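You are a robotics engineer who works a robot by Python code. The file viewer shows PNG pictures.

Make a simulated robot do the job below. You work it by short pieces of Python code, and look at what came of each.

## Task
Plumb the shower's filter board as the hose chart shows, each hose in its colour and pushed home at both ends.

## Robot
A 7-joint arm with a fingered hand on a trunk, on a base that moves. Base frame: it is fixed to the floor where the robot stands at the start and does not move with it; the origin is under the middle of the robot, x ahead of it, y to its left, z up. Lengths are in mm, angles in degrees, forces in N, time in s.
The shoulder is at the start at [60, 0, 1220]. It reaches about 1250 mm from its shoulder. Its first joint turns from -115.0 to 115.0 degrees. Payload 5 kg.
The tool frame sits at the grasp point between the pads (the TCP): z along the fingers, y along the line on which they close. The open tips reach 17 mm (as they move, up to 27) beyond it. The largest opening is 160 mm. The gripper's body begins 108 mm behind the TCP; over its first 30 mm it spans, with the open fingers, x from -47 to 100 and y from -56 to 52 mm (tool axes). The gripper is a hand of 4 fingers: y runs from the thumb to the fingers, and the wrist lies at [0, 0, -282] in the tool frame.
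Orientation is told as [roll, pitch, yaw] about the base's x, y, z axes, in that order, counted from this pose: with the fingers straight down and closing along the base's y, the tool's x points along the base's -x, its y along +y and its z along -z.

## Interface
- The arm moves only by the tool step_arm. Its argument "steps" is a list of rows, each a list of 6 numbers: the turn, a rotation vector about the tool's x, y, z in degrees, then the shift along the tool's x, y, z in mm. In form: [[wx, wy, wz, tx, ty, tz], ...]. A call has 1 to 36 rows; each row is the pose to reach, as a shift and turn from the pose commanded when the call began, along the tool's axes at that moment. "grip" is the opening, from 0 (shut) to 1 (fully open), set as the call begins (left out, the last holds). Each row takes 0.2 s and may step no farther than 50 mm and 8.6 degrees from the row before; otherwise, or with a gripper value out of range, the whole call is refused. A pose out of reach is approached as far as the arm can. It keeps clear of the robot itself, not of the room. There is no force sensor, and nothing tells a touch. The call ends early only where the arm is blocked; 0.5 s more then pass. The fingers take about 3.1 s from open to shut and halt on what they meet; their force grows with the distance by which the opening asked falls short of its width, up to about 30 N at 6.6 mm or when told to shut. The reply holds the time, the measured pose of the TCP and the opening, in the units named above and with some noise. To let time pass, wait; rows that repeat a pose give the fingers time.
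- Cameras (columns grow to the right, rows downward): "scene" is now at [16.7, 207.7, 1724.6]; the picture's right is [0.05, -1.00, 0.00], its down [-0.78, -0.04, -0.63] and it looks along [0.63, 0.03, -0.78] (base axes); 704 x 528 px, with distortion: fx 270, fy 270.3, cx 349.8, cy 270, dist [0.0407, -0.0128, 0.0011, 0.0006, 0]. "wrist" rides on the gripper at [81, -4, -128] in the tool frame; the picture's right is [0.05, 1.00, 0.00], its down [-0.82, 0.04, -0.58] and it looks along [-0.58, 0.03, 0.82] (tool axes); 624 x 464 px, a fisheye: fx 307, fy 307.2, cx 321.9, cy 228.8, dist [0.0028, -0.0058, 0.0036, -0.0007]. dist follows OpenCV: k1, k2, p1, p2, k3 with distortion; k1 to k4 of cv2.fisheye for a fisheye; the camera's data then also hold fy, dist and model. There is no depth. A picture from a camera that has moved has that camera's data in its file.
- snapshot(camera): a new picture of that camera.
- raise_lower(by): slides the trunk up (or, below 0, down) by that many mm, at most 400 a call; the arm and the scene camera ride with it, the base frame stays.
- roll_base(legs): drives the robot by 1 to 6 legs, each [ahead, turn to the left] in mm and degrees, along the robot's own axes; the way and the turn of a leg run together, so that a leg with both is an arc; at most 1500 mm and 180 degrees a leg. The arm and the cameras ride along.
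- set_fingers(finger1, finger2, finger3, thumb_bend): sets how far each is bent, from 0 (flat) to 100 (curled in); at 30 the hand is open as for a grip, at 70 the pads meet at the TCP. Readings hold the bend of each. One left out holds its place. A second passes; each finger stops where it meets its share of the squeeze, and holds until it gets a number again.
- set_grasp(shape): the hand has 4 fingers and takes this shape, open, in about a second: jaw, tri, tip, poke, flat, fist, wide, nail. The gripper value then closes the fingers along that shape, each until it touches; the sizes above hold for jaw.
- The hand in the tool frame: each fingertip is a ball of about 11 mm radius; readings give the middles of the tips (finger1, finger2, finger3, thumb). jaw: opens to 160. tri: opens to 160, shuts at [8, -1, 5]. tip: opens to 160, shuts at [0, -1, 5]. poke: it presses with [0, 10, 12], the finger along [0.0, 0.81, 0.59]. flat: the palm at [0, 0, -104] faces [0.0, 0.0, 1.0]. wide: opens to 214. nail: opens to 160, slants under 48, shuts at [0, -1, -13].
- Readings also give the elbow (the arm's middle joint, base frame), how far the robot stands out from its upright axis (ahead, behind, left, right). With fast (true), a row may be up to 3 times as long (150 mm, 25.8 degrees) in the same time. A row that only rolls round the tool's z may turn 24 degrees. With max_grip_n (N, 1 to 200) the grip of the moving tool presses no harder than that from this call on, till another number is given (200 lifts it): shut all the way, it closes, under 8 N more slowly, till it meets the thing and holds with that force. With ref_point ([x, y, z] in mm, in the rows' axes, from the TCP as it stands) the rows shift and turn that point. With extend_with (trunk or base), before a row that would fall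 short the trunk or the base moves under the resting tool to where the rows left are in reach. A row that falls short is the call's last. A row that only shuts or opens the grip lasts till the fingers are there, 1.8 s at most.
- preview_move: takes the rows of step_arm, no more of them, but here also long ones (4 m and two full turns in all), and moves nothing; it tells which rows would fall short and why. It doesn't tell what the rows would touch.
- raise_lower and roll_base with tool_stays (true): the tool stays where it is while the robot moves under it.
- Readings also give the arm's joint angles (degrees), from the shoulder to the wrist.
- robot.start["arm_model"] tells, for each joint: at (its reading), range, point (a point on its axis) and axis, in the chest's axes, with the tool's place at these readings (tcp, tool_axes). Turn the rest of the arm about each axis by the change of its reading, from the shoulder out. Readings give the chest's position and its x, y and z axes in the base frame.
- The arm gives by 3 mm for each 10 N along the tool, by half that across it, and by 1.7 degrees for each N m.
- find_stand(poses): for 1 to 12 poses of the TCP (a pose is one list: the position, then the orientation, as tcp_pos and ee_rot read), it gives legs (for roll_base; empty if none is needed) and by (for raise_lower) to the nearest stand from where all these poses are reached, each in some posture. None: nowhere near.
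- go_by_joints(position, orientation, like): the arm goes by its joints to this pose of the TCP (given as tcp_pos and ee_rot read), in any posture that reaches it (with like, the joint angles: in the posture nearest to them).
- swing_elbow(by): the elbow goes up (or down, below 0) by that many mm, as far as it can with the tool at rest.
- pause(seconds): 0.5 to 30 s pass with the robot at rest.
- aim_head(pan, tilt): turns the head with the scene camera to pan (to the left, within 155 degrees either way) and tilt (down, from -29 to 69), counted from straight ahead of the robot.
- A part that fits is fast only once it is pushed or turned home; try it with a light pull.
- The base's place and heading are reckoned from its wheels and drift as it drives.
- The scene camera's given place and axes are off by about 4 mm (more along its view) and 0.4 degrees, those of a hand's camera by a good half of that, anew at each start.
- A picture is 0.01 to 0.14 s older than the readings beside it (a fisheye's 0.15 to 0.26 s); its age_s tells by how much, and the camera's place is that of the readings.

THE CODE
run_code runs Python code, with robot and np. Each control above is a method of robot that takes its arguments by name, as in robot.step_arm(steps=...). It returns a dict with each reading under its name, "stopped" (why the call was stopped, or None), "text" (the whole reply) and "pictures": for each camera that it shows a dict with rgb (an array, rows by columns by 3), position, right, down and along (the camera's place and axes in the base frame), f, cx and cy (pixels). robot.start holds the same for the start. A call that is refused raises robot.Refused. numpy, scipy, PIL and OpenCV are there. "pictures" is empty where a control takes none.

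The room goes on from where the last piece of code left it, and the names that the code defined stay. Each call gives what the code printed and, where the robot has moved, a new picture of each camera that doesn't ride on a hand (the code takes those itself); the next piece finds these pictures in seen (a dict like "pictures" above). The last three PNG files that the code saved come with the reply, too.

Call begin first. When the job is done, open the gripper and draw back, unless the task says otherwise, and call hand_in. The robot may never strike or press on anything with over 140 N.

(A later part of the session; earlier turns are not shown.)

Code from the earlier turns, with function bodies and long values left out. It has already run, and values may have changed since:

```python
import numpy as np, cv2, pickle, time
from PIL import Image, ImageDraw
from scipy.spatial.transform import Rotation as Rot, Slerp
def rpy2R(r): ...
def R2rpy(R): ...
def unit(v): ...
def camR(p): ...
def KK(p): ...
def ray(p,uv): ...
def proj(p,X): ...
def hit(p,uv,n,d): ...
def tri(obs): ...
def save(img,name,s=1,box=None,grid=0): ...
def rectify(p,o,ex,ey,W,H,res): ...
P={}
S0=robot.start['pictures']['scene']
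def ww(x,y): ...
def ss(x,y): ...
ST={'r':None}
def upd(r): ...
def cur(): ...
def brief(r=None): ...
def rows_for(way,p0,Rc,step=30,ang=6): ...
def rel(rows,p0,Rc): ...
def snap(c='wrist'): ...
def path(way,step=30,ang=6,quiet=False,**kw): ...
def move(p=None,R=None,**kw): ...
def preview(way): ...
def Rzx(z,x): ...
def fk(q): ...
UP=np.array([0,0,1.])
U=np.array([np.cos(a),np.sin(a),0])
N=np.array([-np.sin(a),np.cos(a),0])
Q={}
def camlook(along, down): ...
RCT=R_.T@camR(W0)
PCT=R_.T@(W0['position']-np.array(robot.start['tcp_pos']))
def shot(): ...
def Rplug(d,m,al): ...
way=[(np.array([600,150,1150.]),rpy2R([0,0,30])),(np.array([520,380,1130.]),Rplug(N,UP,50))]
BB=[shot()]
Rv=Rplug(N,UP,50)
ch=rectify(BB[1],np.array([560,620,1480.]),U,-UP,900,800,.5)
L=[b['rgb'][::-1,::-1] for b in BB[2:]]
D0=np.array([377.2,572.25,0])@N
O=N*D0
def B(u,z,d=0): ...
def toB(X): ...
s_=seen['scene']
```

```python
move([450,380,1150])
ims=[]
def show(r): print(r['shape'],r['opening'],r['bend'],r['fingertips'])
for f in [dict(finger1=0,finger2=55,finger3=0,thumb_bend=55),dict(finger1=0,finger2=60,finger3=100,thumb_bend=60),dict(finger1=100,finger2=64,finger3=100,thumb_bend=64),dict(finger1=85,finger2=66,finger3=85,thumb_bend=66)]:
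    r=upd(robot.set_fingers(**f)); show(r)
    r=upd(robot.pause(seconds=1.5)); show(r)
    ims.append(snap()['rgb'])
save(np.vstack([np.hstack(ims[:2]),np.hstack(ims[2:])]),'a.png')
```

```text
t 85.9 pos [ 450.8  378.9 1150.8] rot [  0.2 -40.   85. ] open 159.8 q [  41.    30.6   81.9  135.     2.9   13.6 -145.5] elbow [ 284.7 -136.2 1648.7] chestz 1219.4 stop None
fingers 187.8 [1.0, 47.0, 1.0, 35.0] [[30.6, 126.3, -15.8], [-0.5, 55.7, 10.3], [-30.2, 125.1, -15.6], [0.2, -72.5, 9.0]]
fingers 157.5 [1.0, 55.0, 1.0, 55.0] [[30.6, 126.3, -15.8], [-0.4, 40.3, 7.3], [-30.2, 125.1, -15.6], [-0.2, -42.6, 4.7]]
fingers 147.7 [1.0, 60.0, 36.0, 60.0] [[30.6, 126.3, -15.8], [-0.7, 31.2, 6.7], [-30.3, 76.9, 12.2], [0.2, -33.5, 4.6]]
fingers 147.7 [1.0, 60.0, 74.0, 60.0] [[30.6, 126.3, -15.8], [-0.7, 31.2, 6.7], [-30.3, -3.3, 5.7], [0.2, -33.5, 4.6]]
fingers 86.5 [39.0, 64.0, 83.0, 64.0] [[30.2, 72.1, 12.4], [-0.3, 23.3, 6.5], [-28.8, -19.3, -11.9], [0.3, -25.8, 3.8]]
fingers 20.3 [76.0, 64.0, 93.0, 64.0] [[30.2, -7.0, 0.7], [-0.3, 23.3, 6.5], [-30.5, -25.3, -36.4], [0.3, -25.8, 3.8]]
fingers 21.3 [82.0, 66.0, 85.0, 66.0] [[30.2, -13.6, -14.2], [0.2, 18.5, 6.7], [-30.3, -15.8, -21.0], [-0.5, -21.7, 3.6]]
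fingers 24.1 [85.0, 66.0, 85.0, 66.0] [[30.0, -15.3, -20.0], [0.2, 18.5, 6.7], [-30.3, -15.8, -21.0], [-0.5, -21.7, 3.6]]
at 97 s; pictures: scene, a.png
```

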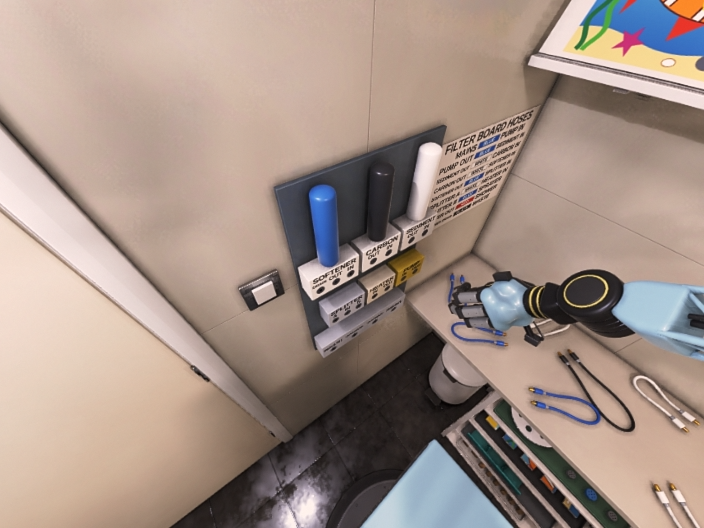

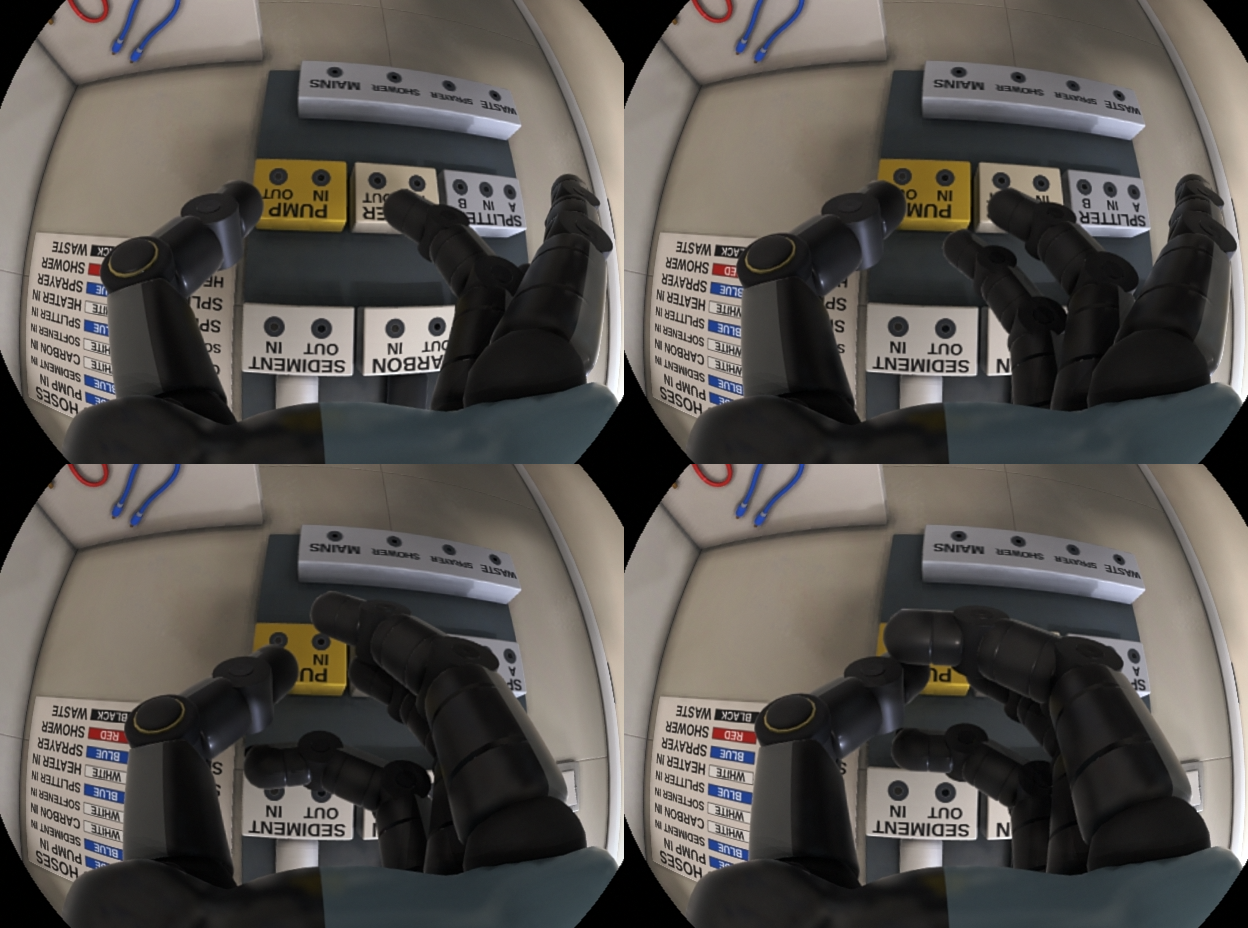

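```python
def fingers(wait=6,**k):
    r=upd(robot.set_fingers(**k)); last=r['bend']
    for i in range(wait):
        r=upd(robot.pause(seconds=0.6))
        if r['bend']==last: break
        last=r['bend']
    return r
r=fingers(wait=10,finger1=0,finger2=66,finger3=100,thumb_bend=66); show(r)
def toolcam(w):
    c=dict(w); c['position']=PCT.copy(); c['right'],c['down'],c['along']=RCT.T; return c
w=shot(); tc=toolcam(w)
ims=[]
for x in (0,-30):
    im=rectify(tc,[x,-90,40],[0,1,0],[0,0,-1],720,600,.25).copy()
    im=np.clip(im.astype(float)**.7*255**.3*1.1,0,255).astype(np.uint8)
    for g in range(-80,100,20): cv2.line(im,((g+90)*4,0),((g+90)*4,600),(0,160,0),1); cv2.putText(im,str(g),((g+90)*4,12),0,.4,(0,255,0))
    for g in range(-100,40,20): cv2.line(im,(0,(40-g)*4),(720,(40-g)*4),(0,160,0),1); cv2.putText(im,str(g),(0,(40-g)*4),0,.4,(0,255,0))
    for t in r['fingertips']:
        if abs(t[0]-x)<3: cv2.circle(im,(int((t[1]+90)*4),int((40-t[2])*4)),3,(255,0,0),-1)
    ims.append(im)
save(np.hstack(ims),'a.png'); save(w['rgb'],'b.png',2)
print(r['text'])
```

```text
fingers 135.9 [0.0, 66.0, 100.0, 66.0] [[29.6, 125.6, -15.2], [0.2, 18.5, 6.7], [-29.8, -25.0, -52.4], [-0.5, -21.7, 3.6]]
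clock: 102.4
tcp_pos: [449.3, 380.0, 1151.5]
ee_rot: [0.2, -40.2, 85.0]
opening: 135.9
shape: fingers
bend: [0.0, 66.0, 100.0, 66.0]
fingertips: [[29.6, 125.6, -15.2], [0.2, 18.5, 6.7], [-29.8, -25.0, -52.4], [-0.5, -21.7, 3.6]]
joint angles: [41.0, 30.8, 82.0, 134.9, 2.8, 13.6, -145.5]
elbow: [286.0, -138.4, 1646.0]
trunk travel left (down, up): [-575.0, 415.0]
robot x, y, heading: [-2.2, 2.0, -0.0]
stands out: [525.0, 310.0, 453.0, 350.0]
chest position: [0.6, -0.3, 1219.5]
chest axes: [[1.0, 0.0, -0.0001], [0.0, 1.0, -0.0001], [0.0001, 0.0001, 1.0]]
head pan, tilt: [49.9, 50.0]
at 103 s; pictures: scene, a.png, b.png
```

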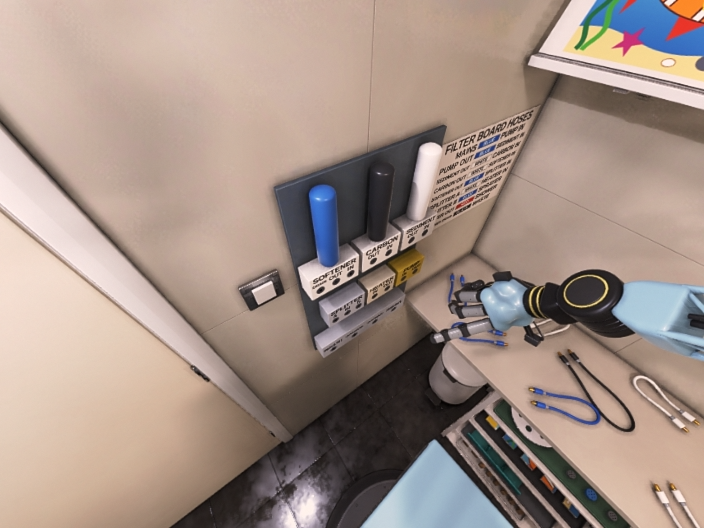

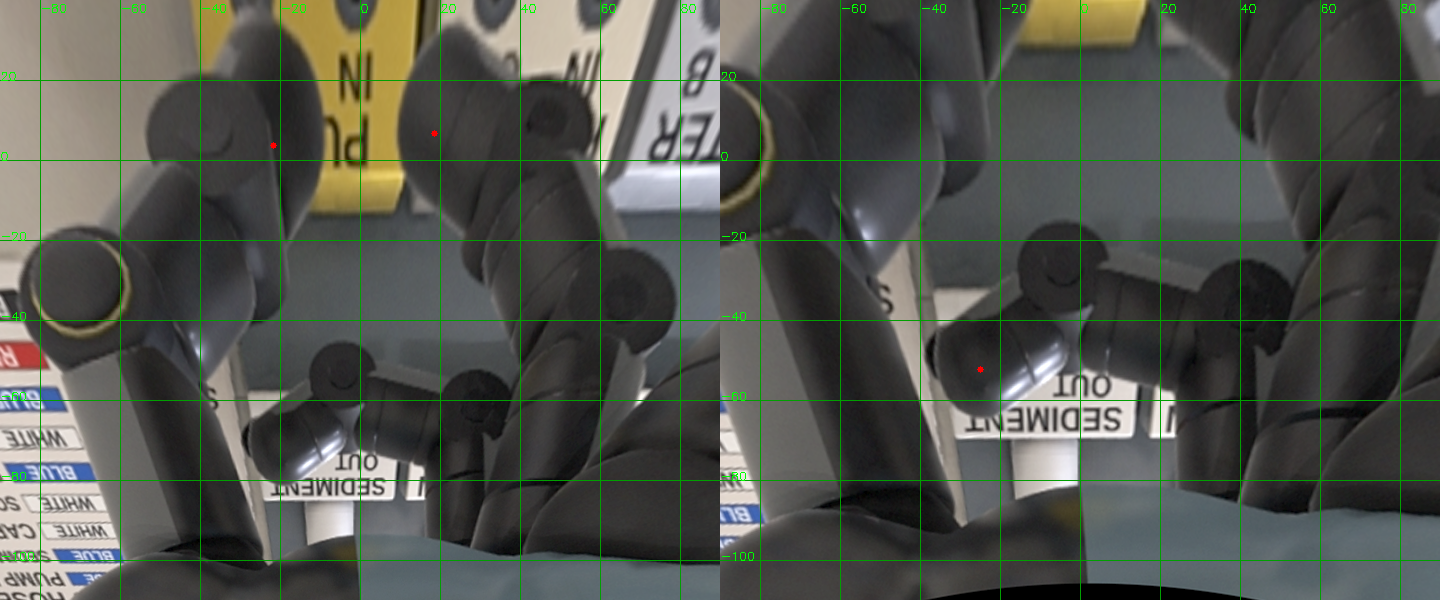

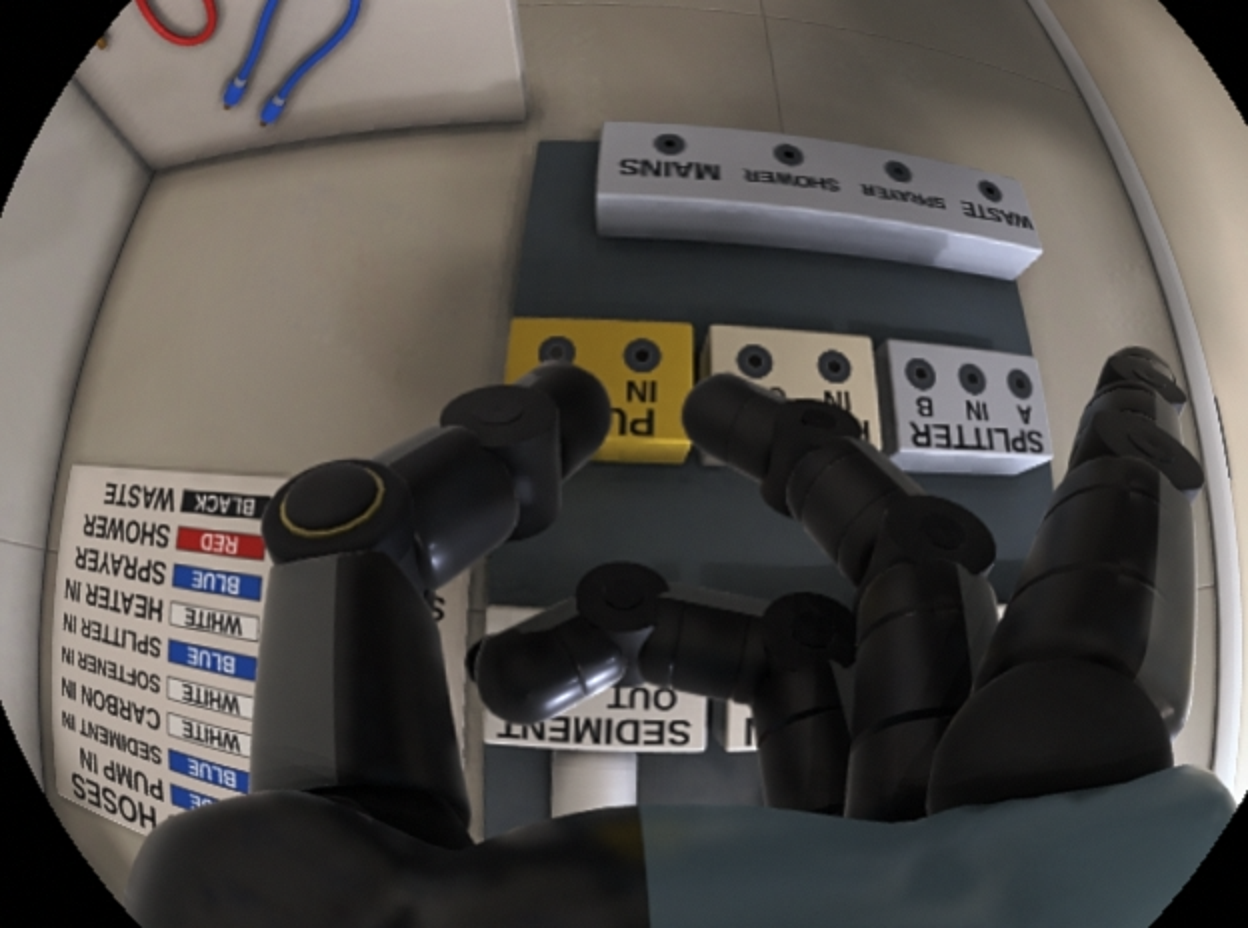

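```python
lib3=r'''
from scipy.optimize import least_squares
from scipy.ndimage import map_coordinates, gaussian_filter1d
def shot(n=3):
    ps=[];Rs=[]
    for i in range(n):
        upd(robot.pause(seconds=0.5)); p,R=cur(); ps.append(p);Rs.append(R)
    w=snap()
    k=1 if n>1 else 0
    w['tcp']=np.mean(ps[k:],0); w['R']=Rot.from_matrix(Rs[k:]).mean().as_matrix(); w['q']=ST['r']['joint angles']; w['tips']=np.array(ST['r']['fingertips'])
    w['raw']=(w['position'].copy(),camR(w))
    return w
def ring(p,X,r0=11,search=6):
    """centre of the dark ring near X (on the face plane); returns pixel, radius, rms"""
    g=cv2.cvtColor(p['rgb'],cv2.COLOR_RGB2GRAY).astype(np.float32)**.6
    uv=proj(p,X)
    if not(12<uv[0]<g.shape[1]-12 and 12<uv[1]<g.shape[0]-12): return None
    th=np.linspace(0,2*np.pi,48,endpoint=False); dirs=np.cos(th)[:,None]*U+np.sin(th)[:,None]*UP
    def samp(C,rr):
        q=proj(p,C+dirs[:,None,:]*rr[None,:,None]); return map_coordinates(g,[q[...,1],q[...,0]],order=1,mode='nearest')
    best=None
    for du in np.arange(-search,search+.1,1.5):
        for dz in np.arange(-search,search+.1,1.5):
            C=X+du*U+dz*UP; s=samp(C,np.array([r0-2.2,r0+2.2])); sc=np.percentile(s[:,1]-s[:,0],15)
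            if best is None or sc>best[0]: best=(sc,C)
    if best[0]<1.2: return None
    C=best[1]
    for it in range(3):
        rr=np.arange(r0-3,r0+3,.1); s=samp(C,rr); d=np.maximum(gaussian_filter1d(s,3,axis=1,order=1),0)**2
        re=(d*rr).sum(1)/(d.sum(1)+1e-9)
        A=np.c_[np.cos(th),np.sin(th),np.ones(48)]
        x=least_squares(lambda x:A@x-re,[0,0,r0],loss='soft_l1',f_scale=.15).x
        C=C+x[0]*U+x[1]*UP
    rms=np.sqrt(np.mean((A@x-re)**2))
    if rms>.4: return None
    return proj(p,C),x[2],rms,C
'''
open('lib3.py','w').write(lib3); exec(lib3)
PU={'DRAIN':(127,1220),'SOFT_OUT':(169,1220),'SOFT_IN':(211,1220),'CARB_OUT':(281,1220),'CARB_IN':(331,1220),'SED_OUT':(411,1220),'SED_IN':(461,1220),
'SPL_A':(158.5,1050),'SPL_IN':(199.5,1050),'SPL_B':(240,1050),'HEAT_IN':(299.5,1050),'HEAT_OUT':(350,1050),'PUMP_IN':(417,1050),'PUMP_OUT':(467,1050),
'WASTE':(143,880),'SPRAYER':(228,880),'SHOWER':(316,880),'MAINS':(403,880)}
PORT={k:B(*v) for k,v in PU.items()}
fingers(finger2=40,thumb_bend=40)
r=upd(robot.raise_lower(by=-250,tool_stays=True)); brief(); print(r['text'][-300:])
def mdir(roll): return np.cos(np.radians(roll))*UP+np.sin(np.radians(roll))*U
for u,z,d,ro,al in [(440,1220,80,0,50),(300,1220,80,0,50),(170,1220,80,0,50),(170,1050,80,0,50),(170,880,80,0,50),(400,880,80,0,50),(170,1050,80,40,50),(170,1050,80,-40,50),(170,880,120,0,50)]:
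    print(u,z,d,ro,preview([(B(u,z,d),Rplug(N,mdir(ro),al))]).split('\n')[0])
```

```text
t 109.4 pos [ 448.   380.4 1152.7] rot [  0.2 -40.2  85. ] open 187.1 q [  70.8   24.7  118.2  116.2    5.6   44.5 -134.6] elbow [ 158.2 -169.3 1433.3] chestz 970.1 stop None
, -134.6]
elbow: [158.2, -169.3, 1433.3]
trunk travel left (down, up): [-325.0, 665.0]
robot x, y, heading: [-2.2, 2.0, -0.0]
stands out: [544.0, 310.0, 453.0, 350.0]
chest position: [0.6, 0.6, 970.1]
chest axes: [[1.0, 0.0, 0.0], [0.0, 1.0, -0.0001], [0.0, 0.0001, 1.0]]
head pan, tilt: [49.9, 50.0]
440 1220 80 0 every row is in reach
300 1220 80 0 every row is in reach
170 1220 80 0 every row is in reach
170 1050 80 0 every row is in reach
170 880 80 0 would fall short: row 2 (row 2: the arm would meet the robot's body; short by 96.0 mm and 0.0 degrees; another posture of the arm reaches the last pose; with extend_with the robot looks for a place from which the rows are in reach)
400 880 80 0 would fall short: row 1, 2 (row 1: the arm would meet the robot's body; short by 22.0 mm and 0.0 degrees; another posture of the arm reaches the last pose; with extend_with the robot looks for a place from which the rows are in reach)
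170 1050 80 40 every row is in reach
170 1050 80 -40 would fall short: row 2 (row 2: the arm would meet the robot's body; short by 58.0 mm and 8.0 degrees; another posture of the arm reaches the last pose; with extend_with the robot looks for a place from which the rows are in reach)
170 880 120 0 would fall short: row 2 (row 2: the arm would meet the robot's body; short by 94.0 mm and 0.0 degrees; the last pose is in reach with the trunk moved by -50.0 mm; with extend_with the robot looks for a place from which the rows are in reach)
at 109 s; pictures: scene
```

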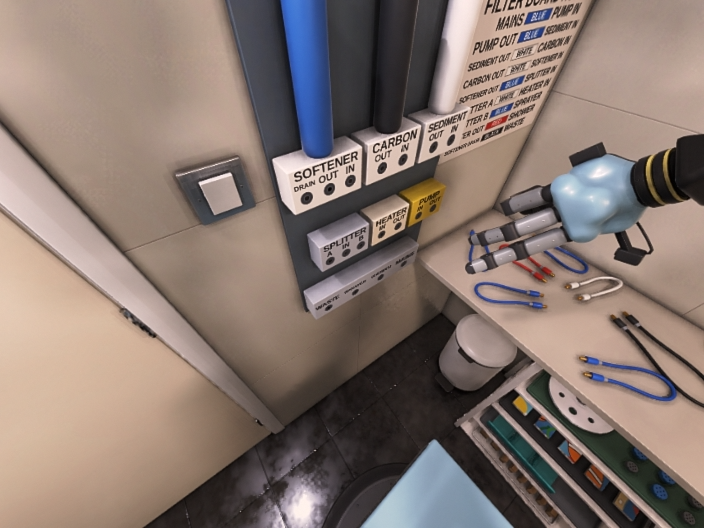

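```python
CAL=[]
def trymove(p,R,**k):
    t=preview([(p,R)])
    if not t.startswith('every'): print('skip',toB(p),t.split('\n')[0][:200]); return False
    return move(p,R,**k)
for u,z,d,ro,al in [(440,1220,70,0,50),(300,1220,70,0,50),(170,1220,70,0,50),(200,1200,90,45,50),(400,1200,90,60,45),(440,1050,70,0,50),(400,1100,110,-40,50),(320,1050,70,0,50),(200,1050,70,0,50),(250,1080,100,50,50)]:
    if trymove(B(u,z,d),Rplug(N,mdir(ro),al)): CAL.append(shot())
SC=[snap('scene')]
L=[b['rgb'][::2,::2] for b in CAL]
while len(L)<12: L.append(L[0]*0)
save(np.vstack([np.hstack(L[i:i+4]) for i in (0,4,8)]),'a.png')
```

```text
t 111.8 pos [ 483.4  492.  1219.6] rot [ -0.4 -39.8  85.5] open 187.1 q [  71.5   -3.6  105.9   98.3   39.1   58.6 -154.5] elbow [  87.    53.5 1471.2] chestz 969.9 stop None
t 114.7 pos [ 339.6  505.2 1221. ] rot [  0.  -40.   85.5] open 187.2 q [  70.3   16.   133.   109.2    6.4   45.3 -118.6] elbow [ 127.1  -93.  1459.3] chestz 970.0 stop None
t 117.7 pos [ 213.   515.1 1218.5] rot [ -0.1 -40.1  85.2] open 187.2 q [ 63.3  21.9 145.3 115.1 -12.7  43.3 -89.7] elbow [ 153.1 -123.6 1448.1] chestz 970.0 stop None
skip [ 200. 1200.   90.] would fall short: row 1 (row 1: the arm would meet the robot's body; short by 3.0 mm and 4.0 degrees; another posture of the arm reaches the last pose; with extend_with the robot looks for a place fro
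skip [ 400. 1200.   90.] would fall short: row 1, 2 (row 1: the arm would meet the robot's body; short by 67.0 mm and 18.0 degrees; another posture of the arm reaches the last pose; with extend_with the robot looks for a plac
skip [ 440. 1050.   70.] would fall short: row 2 (row 2: the arm would meet the robot's body; short by 119.0 mm and 0.0 degrees; another posture of the arm reaches the last pose; with extend_with the robot looks for a place f
t 121.6 pos [ 439.6  458.5 1100.2] rot [-47.6 -29.3 113.7] open 187.2 q [ 66.2  19.1 128.9 131.9 -80.7  22.1 -65.5] elbow [ 146.9 -111.6 1448.1] chestz 970.3 stop None
skip [ 320. 1050.   70.] would fall short: row 1 (row 1: the arm would meet the robot's body; short by 9.0 mm and 3.0 degrees; another posture of the arm reaches the last pose; with extend_with the robot looks for a place fro
skip [ 200. 1050.   70.] would fall short: row 2 (row 2: the arm would meet the robot's body; short by 70.0 mm and 14.0 degrees; another posture of the arm reaches the last pose; with extend_with the robot looks for a place f
skip [ 250. 1080.  100.] would fall short: row 1 (row 1: the arm would meet the robot's body; short by 12.0 mm and 7.0 degrees; another posture of the arm reaches the last pose; with extend_with the robot looks for a place fr
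at 123 s; pictures: scene, a.png
```

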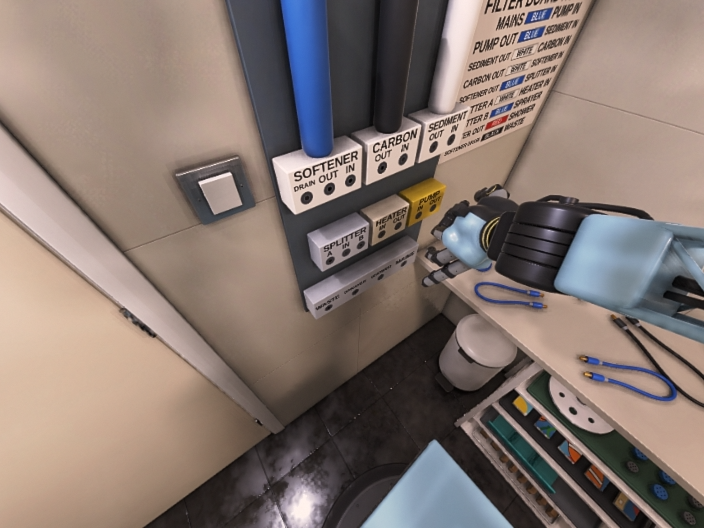

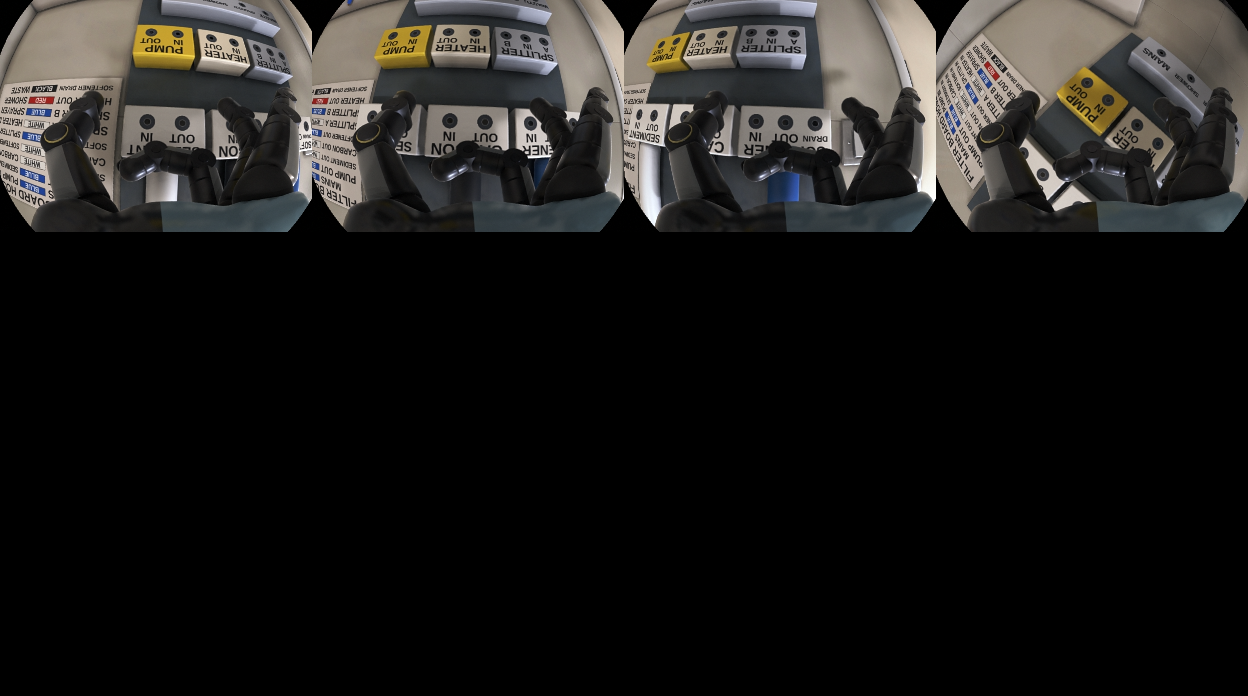

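```python
print('plate right-front',tri([(Q[-60],(456,273)),(Q[-110],(968-704,264)),(Q[-150],(90,906-528))]))
print('plate right-rear',tri([(Q[-60],(532,302)),(Q[-110],(1034-704,249)),(Q[-150],(165,837-528))]))
print('plate left-rear',tri([(Q[-110],(1118-704,455)),(Q[-150],(347,958-528))]))
print('platform front-left',tri([(Q[-60],(236,456)),(Q[0],(338,342)),(S0,(343,396))]))
print('sink far front',tri([(Q[-60],(541,256)),(Q[-110],(1037-704,201)),(Q[-150],(165,779-528))]))
print('sink near front',tri([(Q[-110],(1072-704,308)),(Q[-150],(270,857-528)),(Q[155],(860-704,982-528))]))
print('sink foot',hit(Q[155],(949-704,958-528),UP,0),hit(Q[-150],(306,905-528),UP,0))
for uv in [(567,286),(247,265)]: print('bench',hit(Q[0],uv,UP,801))
print('shelf foot',hit(Q[0],(358,335),UP,0),hit(Q[0],(478,342),UP,0))
print('upper shelf',tri([(S0,(202,50)),(P[(45,30)],(467,197))]))
```

```text
plate right-front (array([ -44.94, -135.95, 1387.19]), array([0.44, 1.37, 2.34]))
plate right-rear (array([-145.82, -130.01, 1393.55]), array([3.29, 1.61, 1.94]))
plate left-rear (array([-144.89,  150.9 , 1398.07]), array([0.85, 0.79]))
platform front-left (array([ 164.09,  230.17, 1123.77]), array([2.81, 1.13, 1.33]))
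sink far front (array([-381.94, -942.79,  756.98]), array([0.72, 0.52, 0.08]))
sink near front (array([-307.67, -278.17,  796.95]), array([1.34, 2.28, 3.34]))
sink foot [-356.52 -282.08    0.  ] [-349.32 -269.34    0.  ]
bench [ 464.62 -599.58  801.  ]
bench [555.88 605.89 801.  ]
shelf foot [513.41 150.07   0.  ] [ 472.25 -602.87    0.  ]
upper shelf (array([ 743.09,  565.29, 1559.62]), array([1.02, 0.76]))
at 123 s; pictures: none, as the robot has not moved
```

```python
move([480,330,1150])
r=upd(robot.raise_lower(by=180,tool_stays=True)); brief()
r=upd(robot.go_by_joints(position=[480,100,1100],orientation=[0,0,10],like=[-10,20,0,115,0,45,-90])); brief()
way=[(np.array([460,-160,1100.]),rpy2R([0,0,-20])),(np.array([280,-400,1100.]),rpy2R([0,0,-60]))]
print(preview(way)); path(way); print(ST['r']['text'])
```

```text
t 124.5 pos [ 479.6  328.  1150.9] rot [-47.6 -29.4 113.8] open 187.2 q [ 70.3  42.  132.2 132.6 -70.1  36.5 -91.3] elbow [ 195.5 -283.3 1360.6] chestz 970.5 stop None
t 127.3 pos [ 479.9  328.5 1150.5] rot [-47.6 -29.4 113.7] open 187.2 q [  64.4   35.6  113.9  145.7 -112.9   24.9  -51.7] elbow [ 214.7 -229.3 1538. ] chestz 1120.7 stop None
t 134.3 pos [ 479.9   99.3 1100.7] rot [-0.1  0.3 10.1] open 187.2 q [  2.3  -0.8  15.6 127.2   0.2  53.8 -87. ] elbow [  98.4   10.4 1622.5] chestz 1120.6 stop None
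every row is in reach
fingertips at the last pose, as now bent (base frame): [[373.0, -311.0, 1113.0], [340.0, -364.0, 1091.0], [272.0, -438.0, 1150.0], [216.0, -435.0, 1093.0]]
t 138.5 pos [ 279.2 -398.6 1096.8] rot [  0.5   0.  -60.1] open 187.2 q [ 37.9   2.  -24.2 124.7   1.7  53.5 -93. ] elbow [  94.4  -46.7 1617.3] chestz 1120.6 stop None
clock: 138.5
tcp_pos: [279.2, -398.6, 1096.8]
ee_rot: [0.5, 0.0, -60.1]
opening: 187.2
shape: fingers
bend: [0.0, 40.0, 100.0, 42.0]
fingertips: [[29.6, 125.6, -15.2], [0.1, 70.1, 6.1], [-29.8, -25.0, -52.4], [-0.4, -73.0, 4.3]]
joint angles: [37.9, 2.0, -24.2, 124.7, 1.7, 53.5, -93.0]
elbow: [94.4, -46.7, 1617.3]
joints allow a turn about the tool's z of: [260.0, -80.0]
trunk travel left (down, up): [-476.0, 514.0]
robot x, y, heading: [-2.2, 2.0, -0.0]
stands out: [390.0, 310.0, 453.0, 466.0]
chest position: [-0.4, 0.6, 1120.6]
chest axes: [[1.0, 0.0001, 0.0], [-0.0001, 1.0, -0.0003], [0.0, 0.0003, 1.0]]
head pan, tilt: [49.9, 50.0]
at 138 s; pictures: scene
```

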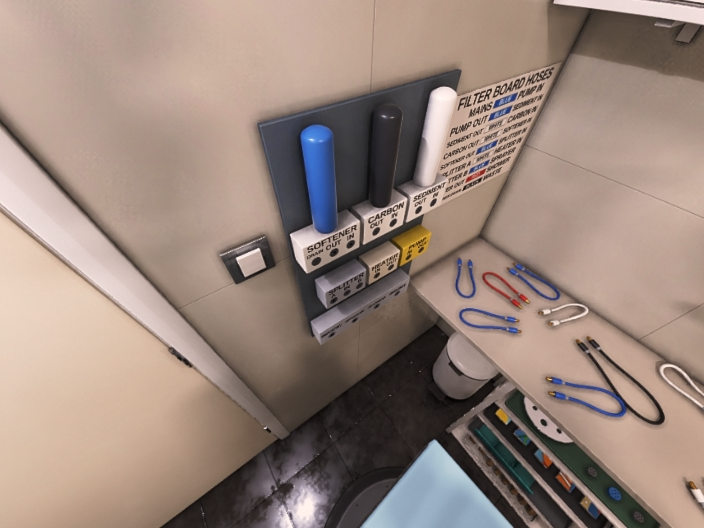

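```python
upd(robot.aim_head(pan=0,tilt=50))
def base(r): print(r['robot x, y, heading'],r['stands out'],r['stopped'],r['tcp_pos'])
r=upd(robot.roll_base(legs=[[0,108]])); base(r)
if not r['stopped']:
    save(snap('scene')['rgb'],'a.png')
    r=upd(robot.roll_base(legs=[[-210,0]])); base(r)
if not r['stopped']:
    r=upd(robot.roll_base(legs=[[0,-60]])); base(r)
print(r['text'])
```

```text
[3.1, -1.3, 105.8] [390.0, 310.0, 350.0, 465.0] None [309.2, 377.2, 1096.7]
[56.6, -201.8, 105.8] [390.0, 310.0, 350.0, 465.0] None [364.4, 171.5, 1096.1]
[59.1, -203.4, 45.2] [390.0, 310.0, 350.0, 465.0] None [536.5, -287.6, 1096.7]
clock: 150.1
tcp_pos: [536.5, -287.6, 1096.7]
ee_rot: [0.4, -0.1, -14.9]
opening: 187.2
shape: fingers
bend: [0.0, 40.0, 100.0, 42.0]
fingertips: [[29.6, 125.6, -15.2], [0.1, 70.1, 6.1], [-29.8, -25.0, -52.4], [-0.4, -73.0, 4.3]]
joint angles: [37.8, 1.9, -24.1, 124.8, 1.4, 53.4, -92.7]
elbow: [161.4, -168.9, 1616.4]
trunk travel left (down, up): [-476.0, 514.0]
robot x, y, heading: [59.1, -203.4, 45.2]
stands out: [390.0, 310.0, 350.0, 465.0]
chest position: [58.0, -203.8, 1121.6]
chest axes: [[0.7057, 0.7085, -0.0001], [-0.7085, 0.7057, 0.0], [0.0001, 0.0001, 1.0]]
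head pan, tilt: [-0.1, 50.0]
at 150 s; pictures: scene, a.png
```

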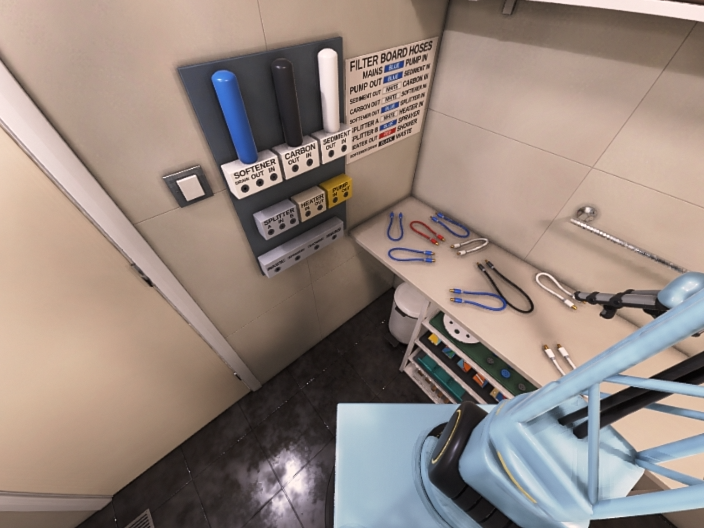

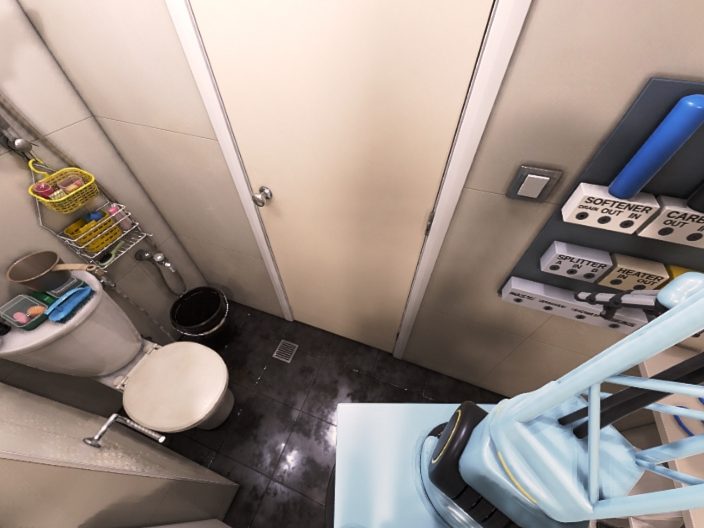

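```python
s_=seen['scene']
def mark(p,pts,name,s=2,box=None,col=(0,255,0),r=3,gam=1):
    img=p['rgb']
    if gam!=1: img=(255*(img/255.)**gam).astype(np.uint8)
    im=Image.fromarray(img); x0=y0=0
    if box: im=im.crop(box); x0,y0=box[:2]
    im=im.resize((int(im.width*s),int(im.height*s)),Image.BICUBIC); d=ImageDraw.Draw(im)
    for X in pts:
        u,v=proj(p,X); u=(u-x0+.5)*s-.5; v=(v-y0+.5)*s-.5; d.ellipse([u-r,v-r,u+r,v+r],outline=col)
    if name: im.save(name)
    return np.array(im)
mark(s_,PORT.values(),'a.png',4,(200,130,400,300))
way=[(np.array([500,50,1150.]),rpy2R([0,0,40])),(B(350,1200,160),Rplug(N,UP,50))]
print(preview(way)); path(way)
r=upd(robot.raise_lower(by=-130,tool_stays=True)); brief()
w=shot(); mark(w,PORT.values(),'b.png',2)
```

```text
every row is in reach
fingertips at the last pose, as now bent (base frame): [[257.0, 389.0, 1193.0], [314.0, 421.0, 1196.0], [408.0, 399.0, 1260.0], [457.0, 409.0, 1197.0]]
t 155.6 pos [ 383.8  411.1 1200.9] rot [ -0.2 -39.6  85.4] open 187.2 q [  -2.4    1.9    8.3  119.2   39.8   29.  -149.8] elbow [ 138.9 -114.  1619.7] chestz 1121.6 stop None
t 158.2 pos [ 384.2  411.6 1201.1] rot [ -0.1 -39.7  85.3] open 187.2 q [  -1.    -2.8    9.1  107.2   28.4   43.2 -135.1] elbow [ 108.2 -145.4 1489.8] chestz 990.3 stop None
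at 160 s; pictures: scene, a.png, b.png
```

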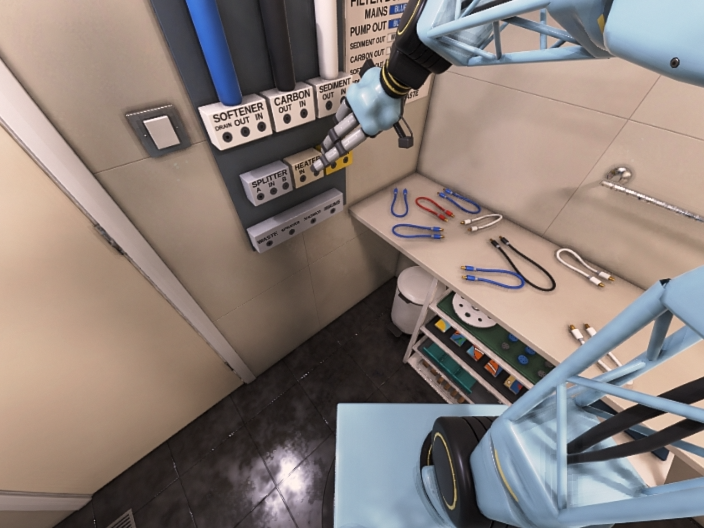

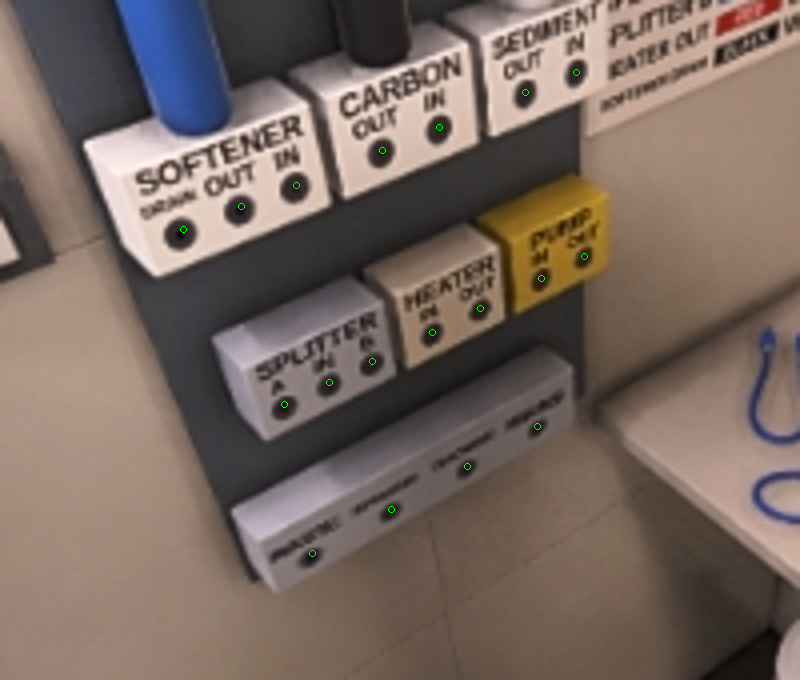

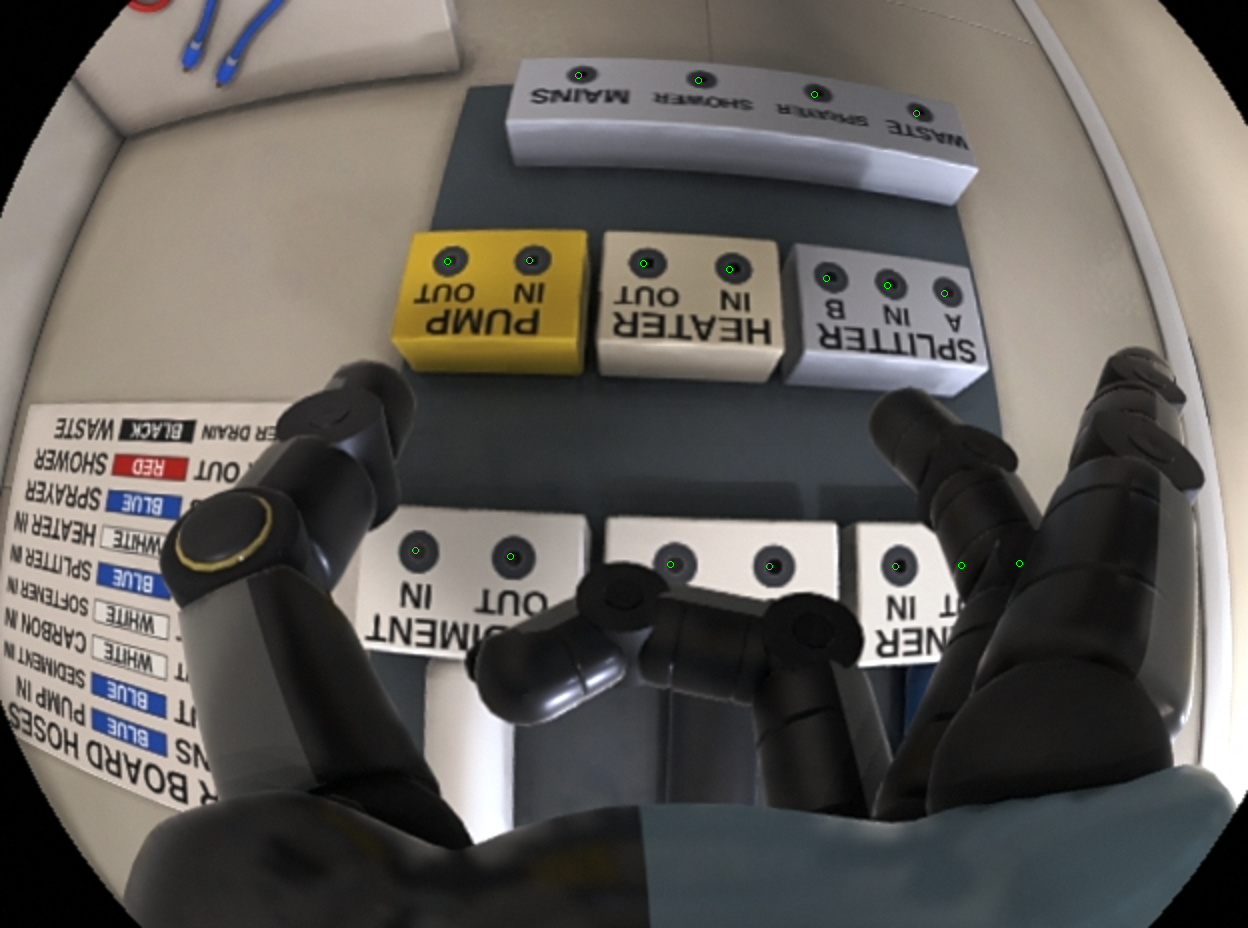

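```python
CAL=[w]; SC=[snap('scene')]
for u,z,d,ro,al in [(440,1220,70,0,50),(300,1220,70,0,50),(170,1220,70,0,50),(200,1200,90,45,50),(400,1200,90,60,45),(400,1150,110,-40,50)]:
    if trymove(B(u,z,d),Rplug(N,mdir(ro),al)): CAL.append(shot())
trymove(B(400,1100,120),Rplug(N,UP,50))
r=upd(robot.raise_lower(by=-170,tool_stays=True)); brief(); SC.append(snap('scene'))
for u,z,d,ro,al in [(440,1050,70,0,50),(320,1050,70,0,50),(200,1050,70,0,50),(250,1050,100,60,50),(250,1050,100,-45,50),(200,880,70,0,50),(360,880,70,0,50)]:
    if trymove(B(u,z,d),Rplug(N,mdir(ro),al)): CAL.append(shot())
L=[b['rgb'][::2,::2] for b in CAL]
while len(L)<16: L.append(L[0]*0)
save(np.vstack([np.hstack(L[i:i+4]) for i in (0,4,8,12)]),'a.png')
```

```text
t 161.3 pos [ 482.6  495.5 1219.8] rot [  0.2 -40.2  85.1] open 187.2 q [  -0.2   11.4    8.1   88.6   25.8   47.9 -134.3] elbow [ 194.3  -57.7 1469.3] chestz 990.4 stop None
t 164.3 pos [ 343.   504.7 1221.2] rot [  0.  -40.3  85.3] open 187.2 q [  -8.2    3.7   12.1   98.1   18.4   41.3 -119.8] elbow [ 137.3  -92.9 1485. ] chestz 990.4 stop None
t 167.2 pos [ 212.6  514.3 1217.5] rot [ -0.4 -40.   85.5] open 187.3 q [-16.    0.1  18.  102.3   5.8  37.9 -99.5] elbow [ 111.8 -117.  1489.9] chestz 990.4 stop None
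t 170.7 pos [ 238.2  491.9 1200.9] rot [ 52.4 -26.7  54.6] open 187.3 q [  -4.2    5.9   10.5  105.7   62.4   58.2 -128.9] elbow [ 154.8  -86.1 1483.6] chestz 990.4 stop None
t 174.0 pos [ 439.9  480.2 1198.5] rot [ 68.1 -20.4  44.6] open 187.2 q [   8.7   20.7    5.4   93.2   71.1   76.8 -132.6] elbow [ 272.3  -30.2 1443.7] chestz 990.4 stop None
t 179.4 pos [ 438.6  455.8 1151. ] rot [-47.5 -29.5 113.8] open 187.3 q [-19.4   1.3   2.8 116.  -57.2  18.6 -75.1] elbow [ 123.1 -112.3 1488.6] chestz 990.4 stop None
t 182.9 pos [ 436.6  446.6 1100. ] rot [  0.1 -40.   85.2] open 187.3 q [   5.8    7.1   14.8  109.5   34.4   33.2 -145.7] elbow [ 171.3  -89.2 1479.6] chestz 990.7 stop None
t 186.1 pos [ 435.4  446.  1099.8] rot [  0.  -40.   85.2] open 187.3 q [   5.6    3.4   14.2   92.3   24.5   51.7 -131.4] elbow [ 150.  -107.  1316.9] chestz 822.4 stop None
t 187.3 pos [ 482.9  495.8 1049.6] rot [ -0.2 -40.1  85.5] open 187.3 q [   4.9   11.6   14.5   88.7   23.3   47.3 -132.8] elbow [ 200.4  -60.5 1302.4] chestz 822.4 stop None
t 190.3 pos [ 361.3  501.8 1051.9] rot [ -0.2 -40.1  85.5] open 187.3 q [  -1.6    4.4   17.4   97.2   18.4   42.1 -121.4] elbow [ 145.4  -94.2 1317.3] chestz 822.4 stop None
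t 193.1 pos [ 240.3  513.6 1048.1] rot [  0.3 -40.   84.8] open 187.3 q [  -8.6    0.8   22.1  101.5    9.5   38.5 -104.5] elbow [ 115.  -112.5 1321.7] chestz 822.4 stop None
t 197.0 pos [ 291.4  477.1 1050.6] rot [ 66.2 -18.8  49.2] open 187.3 q [   7.5   10.7   14.9  103.5   70.4   70.5 -129. ] elbow [ 196.8  -70.9 1305.6] chestz 822.4 stop None
t 202.5 pos [ 287.6  479.9 1049.3] rot [-52.7 -27.  116.4] open 187.3 q [ -5.6  -2.6  35.3 112.5 -60.7  37.5 -66.5] elbow [  89.6 -135.8 1319.4] chestz 822.4 stop None
t 206.0 pos [243.1 511.9 880.7] rot [  0.2 -39.7  85.2] open 187.3 q [   5.9    8.2   39.2  116.6    1.7   17.6 -100.3] elbow [ 164.5  -73.6 1310. ] chestz 822.4 stop None
t 209.1 pos [400.3 498.7 880.4] rot [  0.  -40.   85.1] open 187.3 q [  25.    15.8   45.7  110.1   10.8   21.9 -122.8] elbow [ 243.6  -75.2 1294.5] chestz 822.4 stop None
at 211 s; pictures: scene, a.png
```

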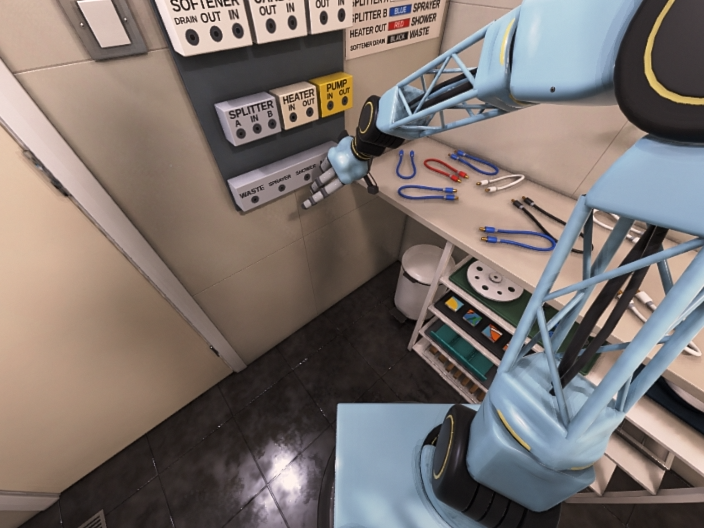

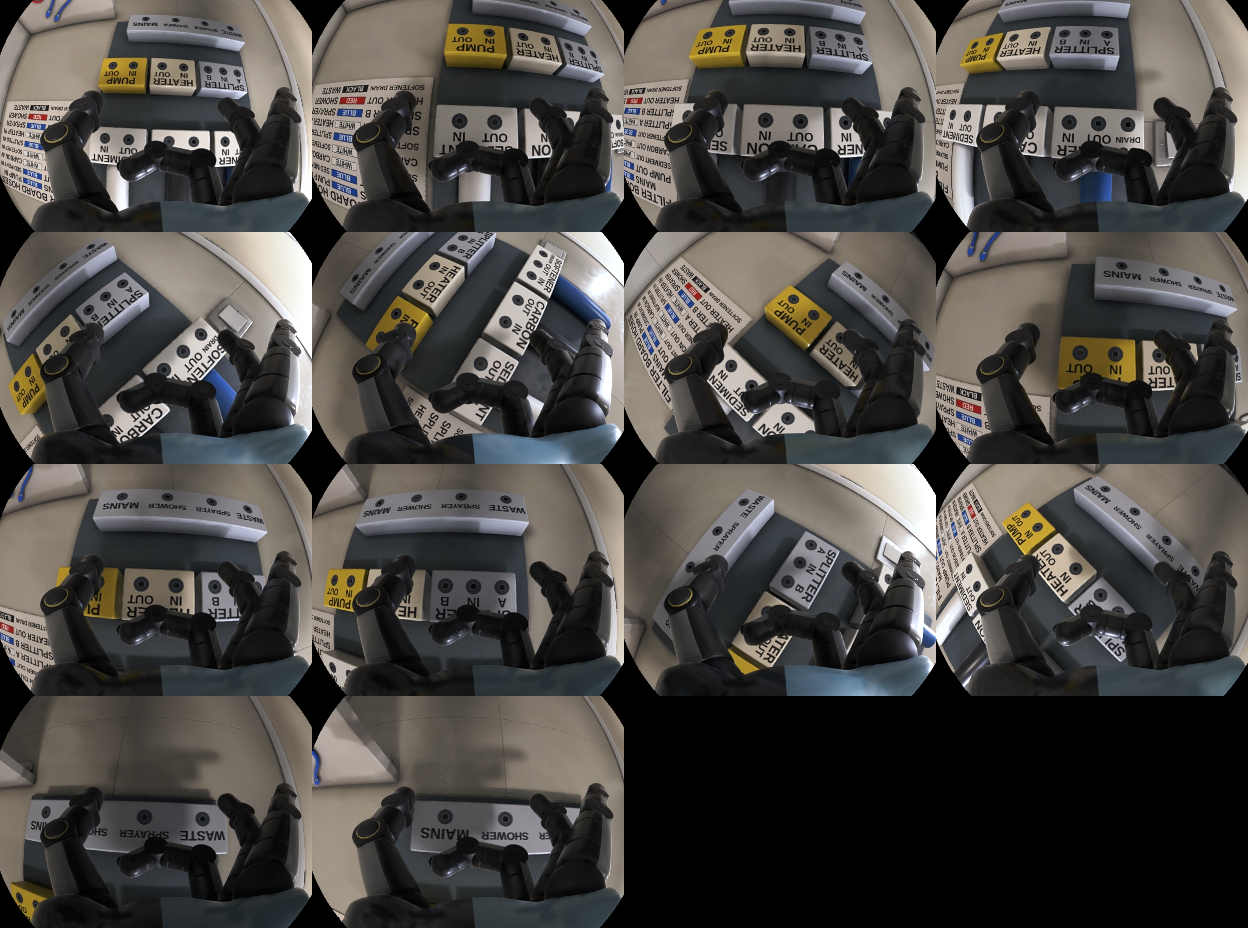

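```python
trymove(B(300,1000,150),Rplug(N,UP,40))
def Rz(a): return Rot.from_euler('z',a,degrees=True).as_matrix()
def Ry(a): return Rot.from_euler('y',a,degrees=True).as_matrix()
def Rx(a): return Rot.from_euler('x',a,degrees=True).as_matrix()
for p_,R_ in [(B(300,1050,130),Rplug(N,UP,20)@Rz(90)),(B(300,1080,110),Rplug(N,UP,10)@Rz(170))]:
    if trymove(p_,R_): CAL.append(shot())
SC.append(snap('scene'))
OBS=[]
for i,w in enumerate(CAL):
    for k,X in PORT.items():
        o=ring(w,X,search=4.5)
        if o: OBS.append((i,k,o[0],o[1],o[2]))
print(len(OBS), np.mean([o[3] for o in OBS]), np.bincount([o[0] for o in OBS]))
save(np.hstack([CAL[-2]['rgb'],CAL[-1]['rgb']]),'a.png')
for w in CAL: print(w['R'].T@(w['raw'][0]-w['tcp']), Rot.from_matrix(RCT.T@w['R'].T@w['raw'][1]).as_rotvec(degrees=True))
```

```text
t 214.6 pos [336.9 426.6 999.5] rot [ -0.3 -49.8  85.9] open 187.3 q [  -5.4   -6.     8.3  118.9   47.7   28.5 -151.5] elbow [  91.4 -165.3 1321.5] chestz 822.9 stop None
t 218.2 pos [ 335.8  443.7 1050.6] rot [70.   0.2 -4.6] open 187.3 q [  -7.    -8.     5.2  125.5  101.    27.1 -111.7] elbow [  80.8 -178.  1322.6] chestz 822.9 stop None
t 223.0 pos [ 338.3  465.4 1080.6] rot [ 44.8  76.1 -49.1] open 187.3 q [ -9.8  -6.1   3.1 126.1 123.   32.5 -52.1] elbow [  92.6 -167.4 1321.6] chestz 822.9 stop None
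146 10.952946952941213 [15 11  9 12 13 13  7  6  7 10  5 11  4  2 10 11]
[  79.99   -6.88 -127.88] [-0.03 -0.04 -0.05]
[  81.5    -4.93 -127.94] [-0.08 -0.02 -0.1 ]
[  81.04   -4.64 -128.  ] [-0.09 -0.18 -0.08]
[  81.07   -4.34 -128.57] [ 0.01 -0.03 -0.13]
[  78.71   -5.36 -127.87] [ 0.09 -0.06 -0.04]
[  81.53   -5.46 -129.38] [ 0.01  0.02 -0.04]
[  83.13   -4.72 -126.97] [-0.04 -0.08 -0.11]
[  80.52   -4.73 -128.32] [ 0.1  -0.11 -0.19]
[  81.66   -4.19 -127.38] [-0.08 -0.15 -0.15]
[  80.68   -4.61 -128.76] [-0.19 -0.07 -0.16]
[  80.5    -3.54 -127.55] [ 0.03 -0.27 -0.31]
[  80.61   -6.46 -127.83] [ 0.   -0.08 -0.13]
[  80.72   -3.55 -127.99] [-0.1  -0.13 -0.15]
[  79.91   -5.39 -126.76] [ 0.01 -0.14 -0.05]
[  81.31   -4.83 -127.63] [-0.1   0.01 -0.06]
[  81.03   -3.35 -128.93] [ 0.06 -0.11 -0.04]
at 224 s; pictures: scene, a.png
```

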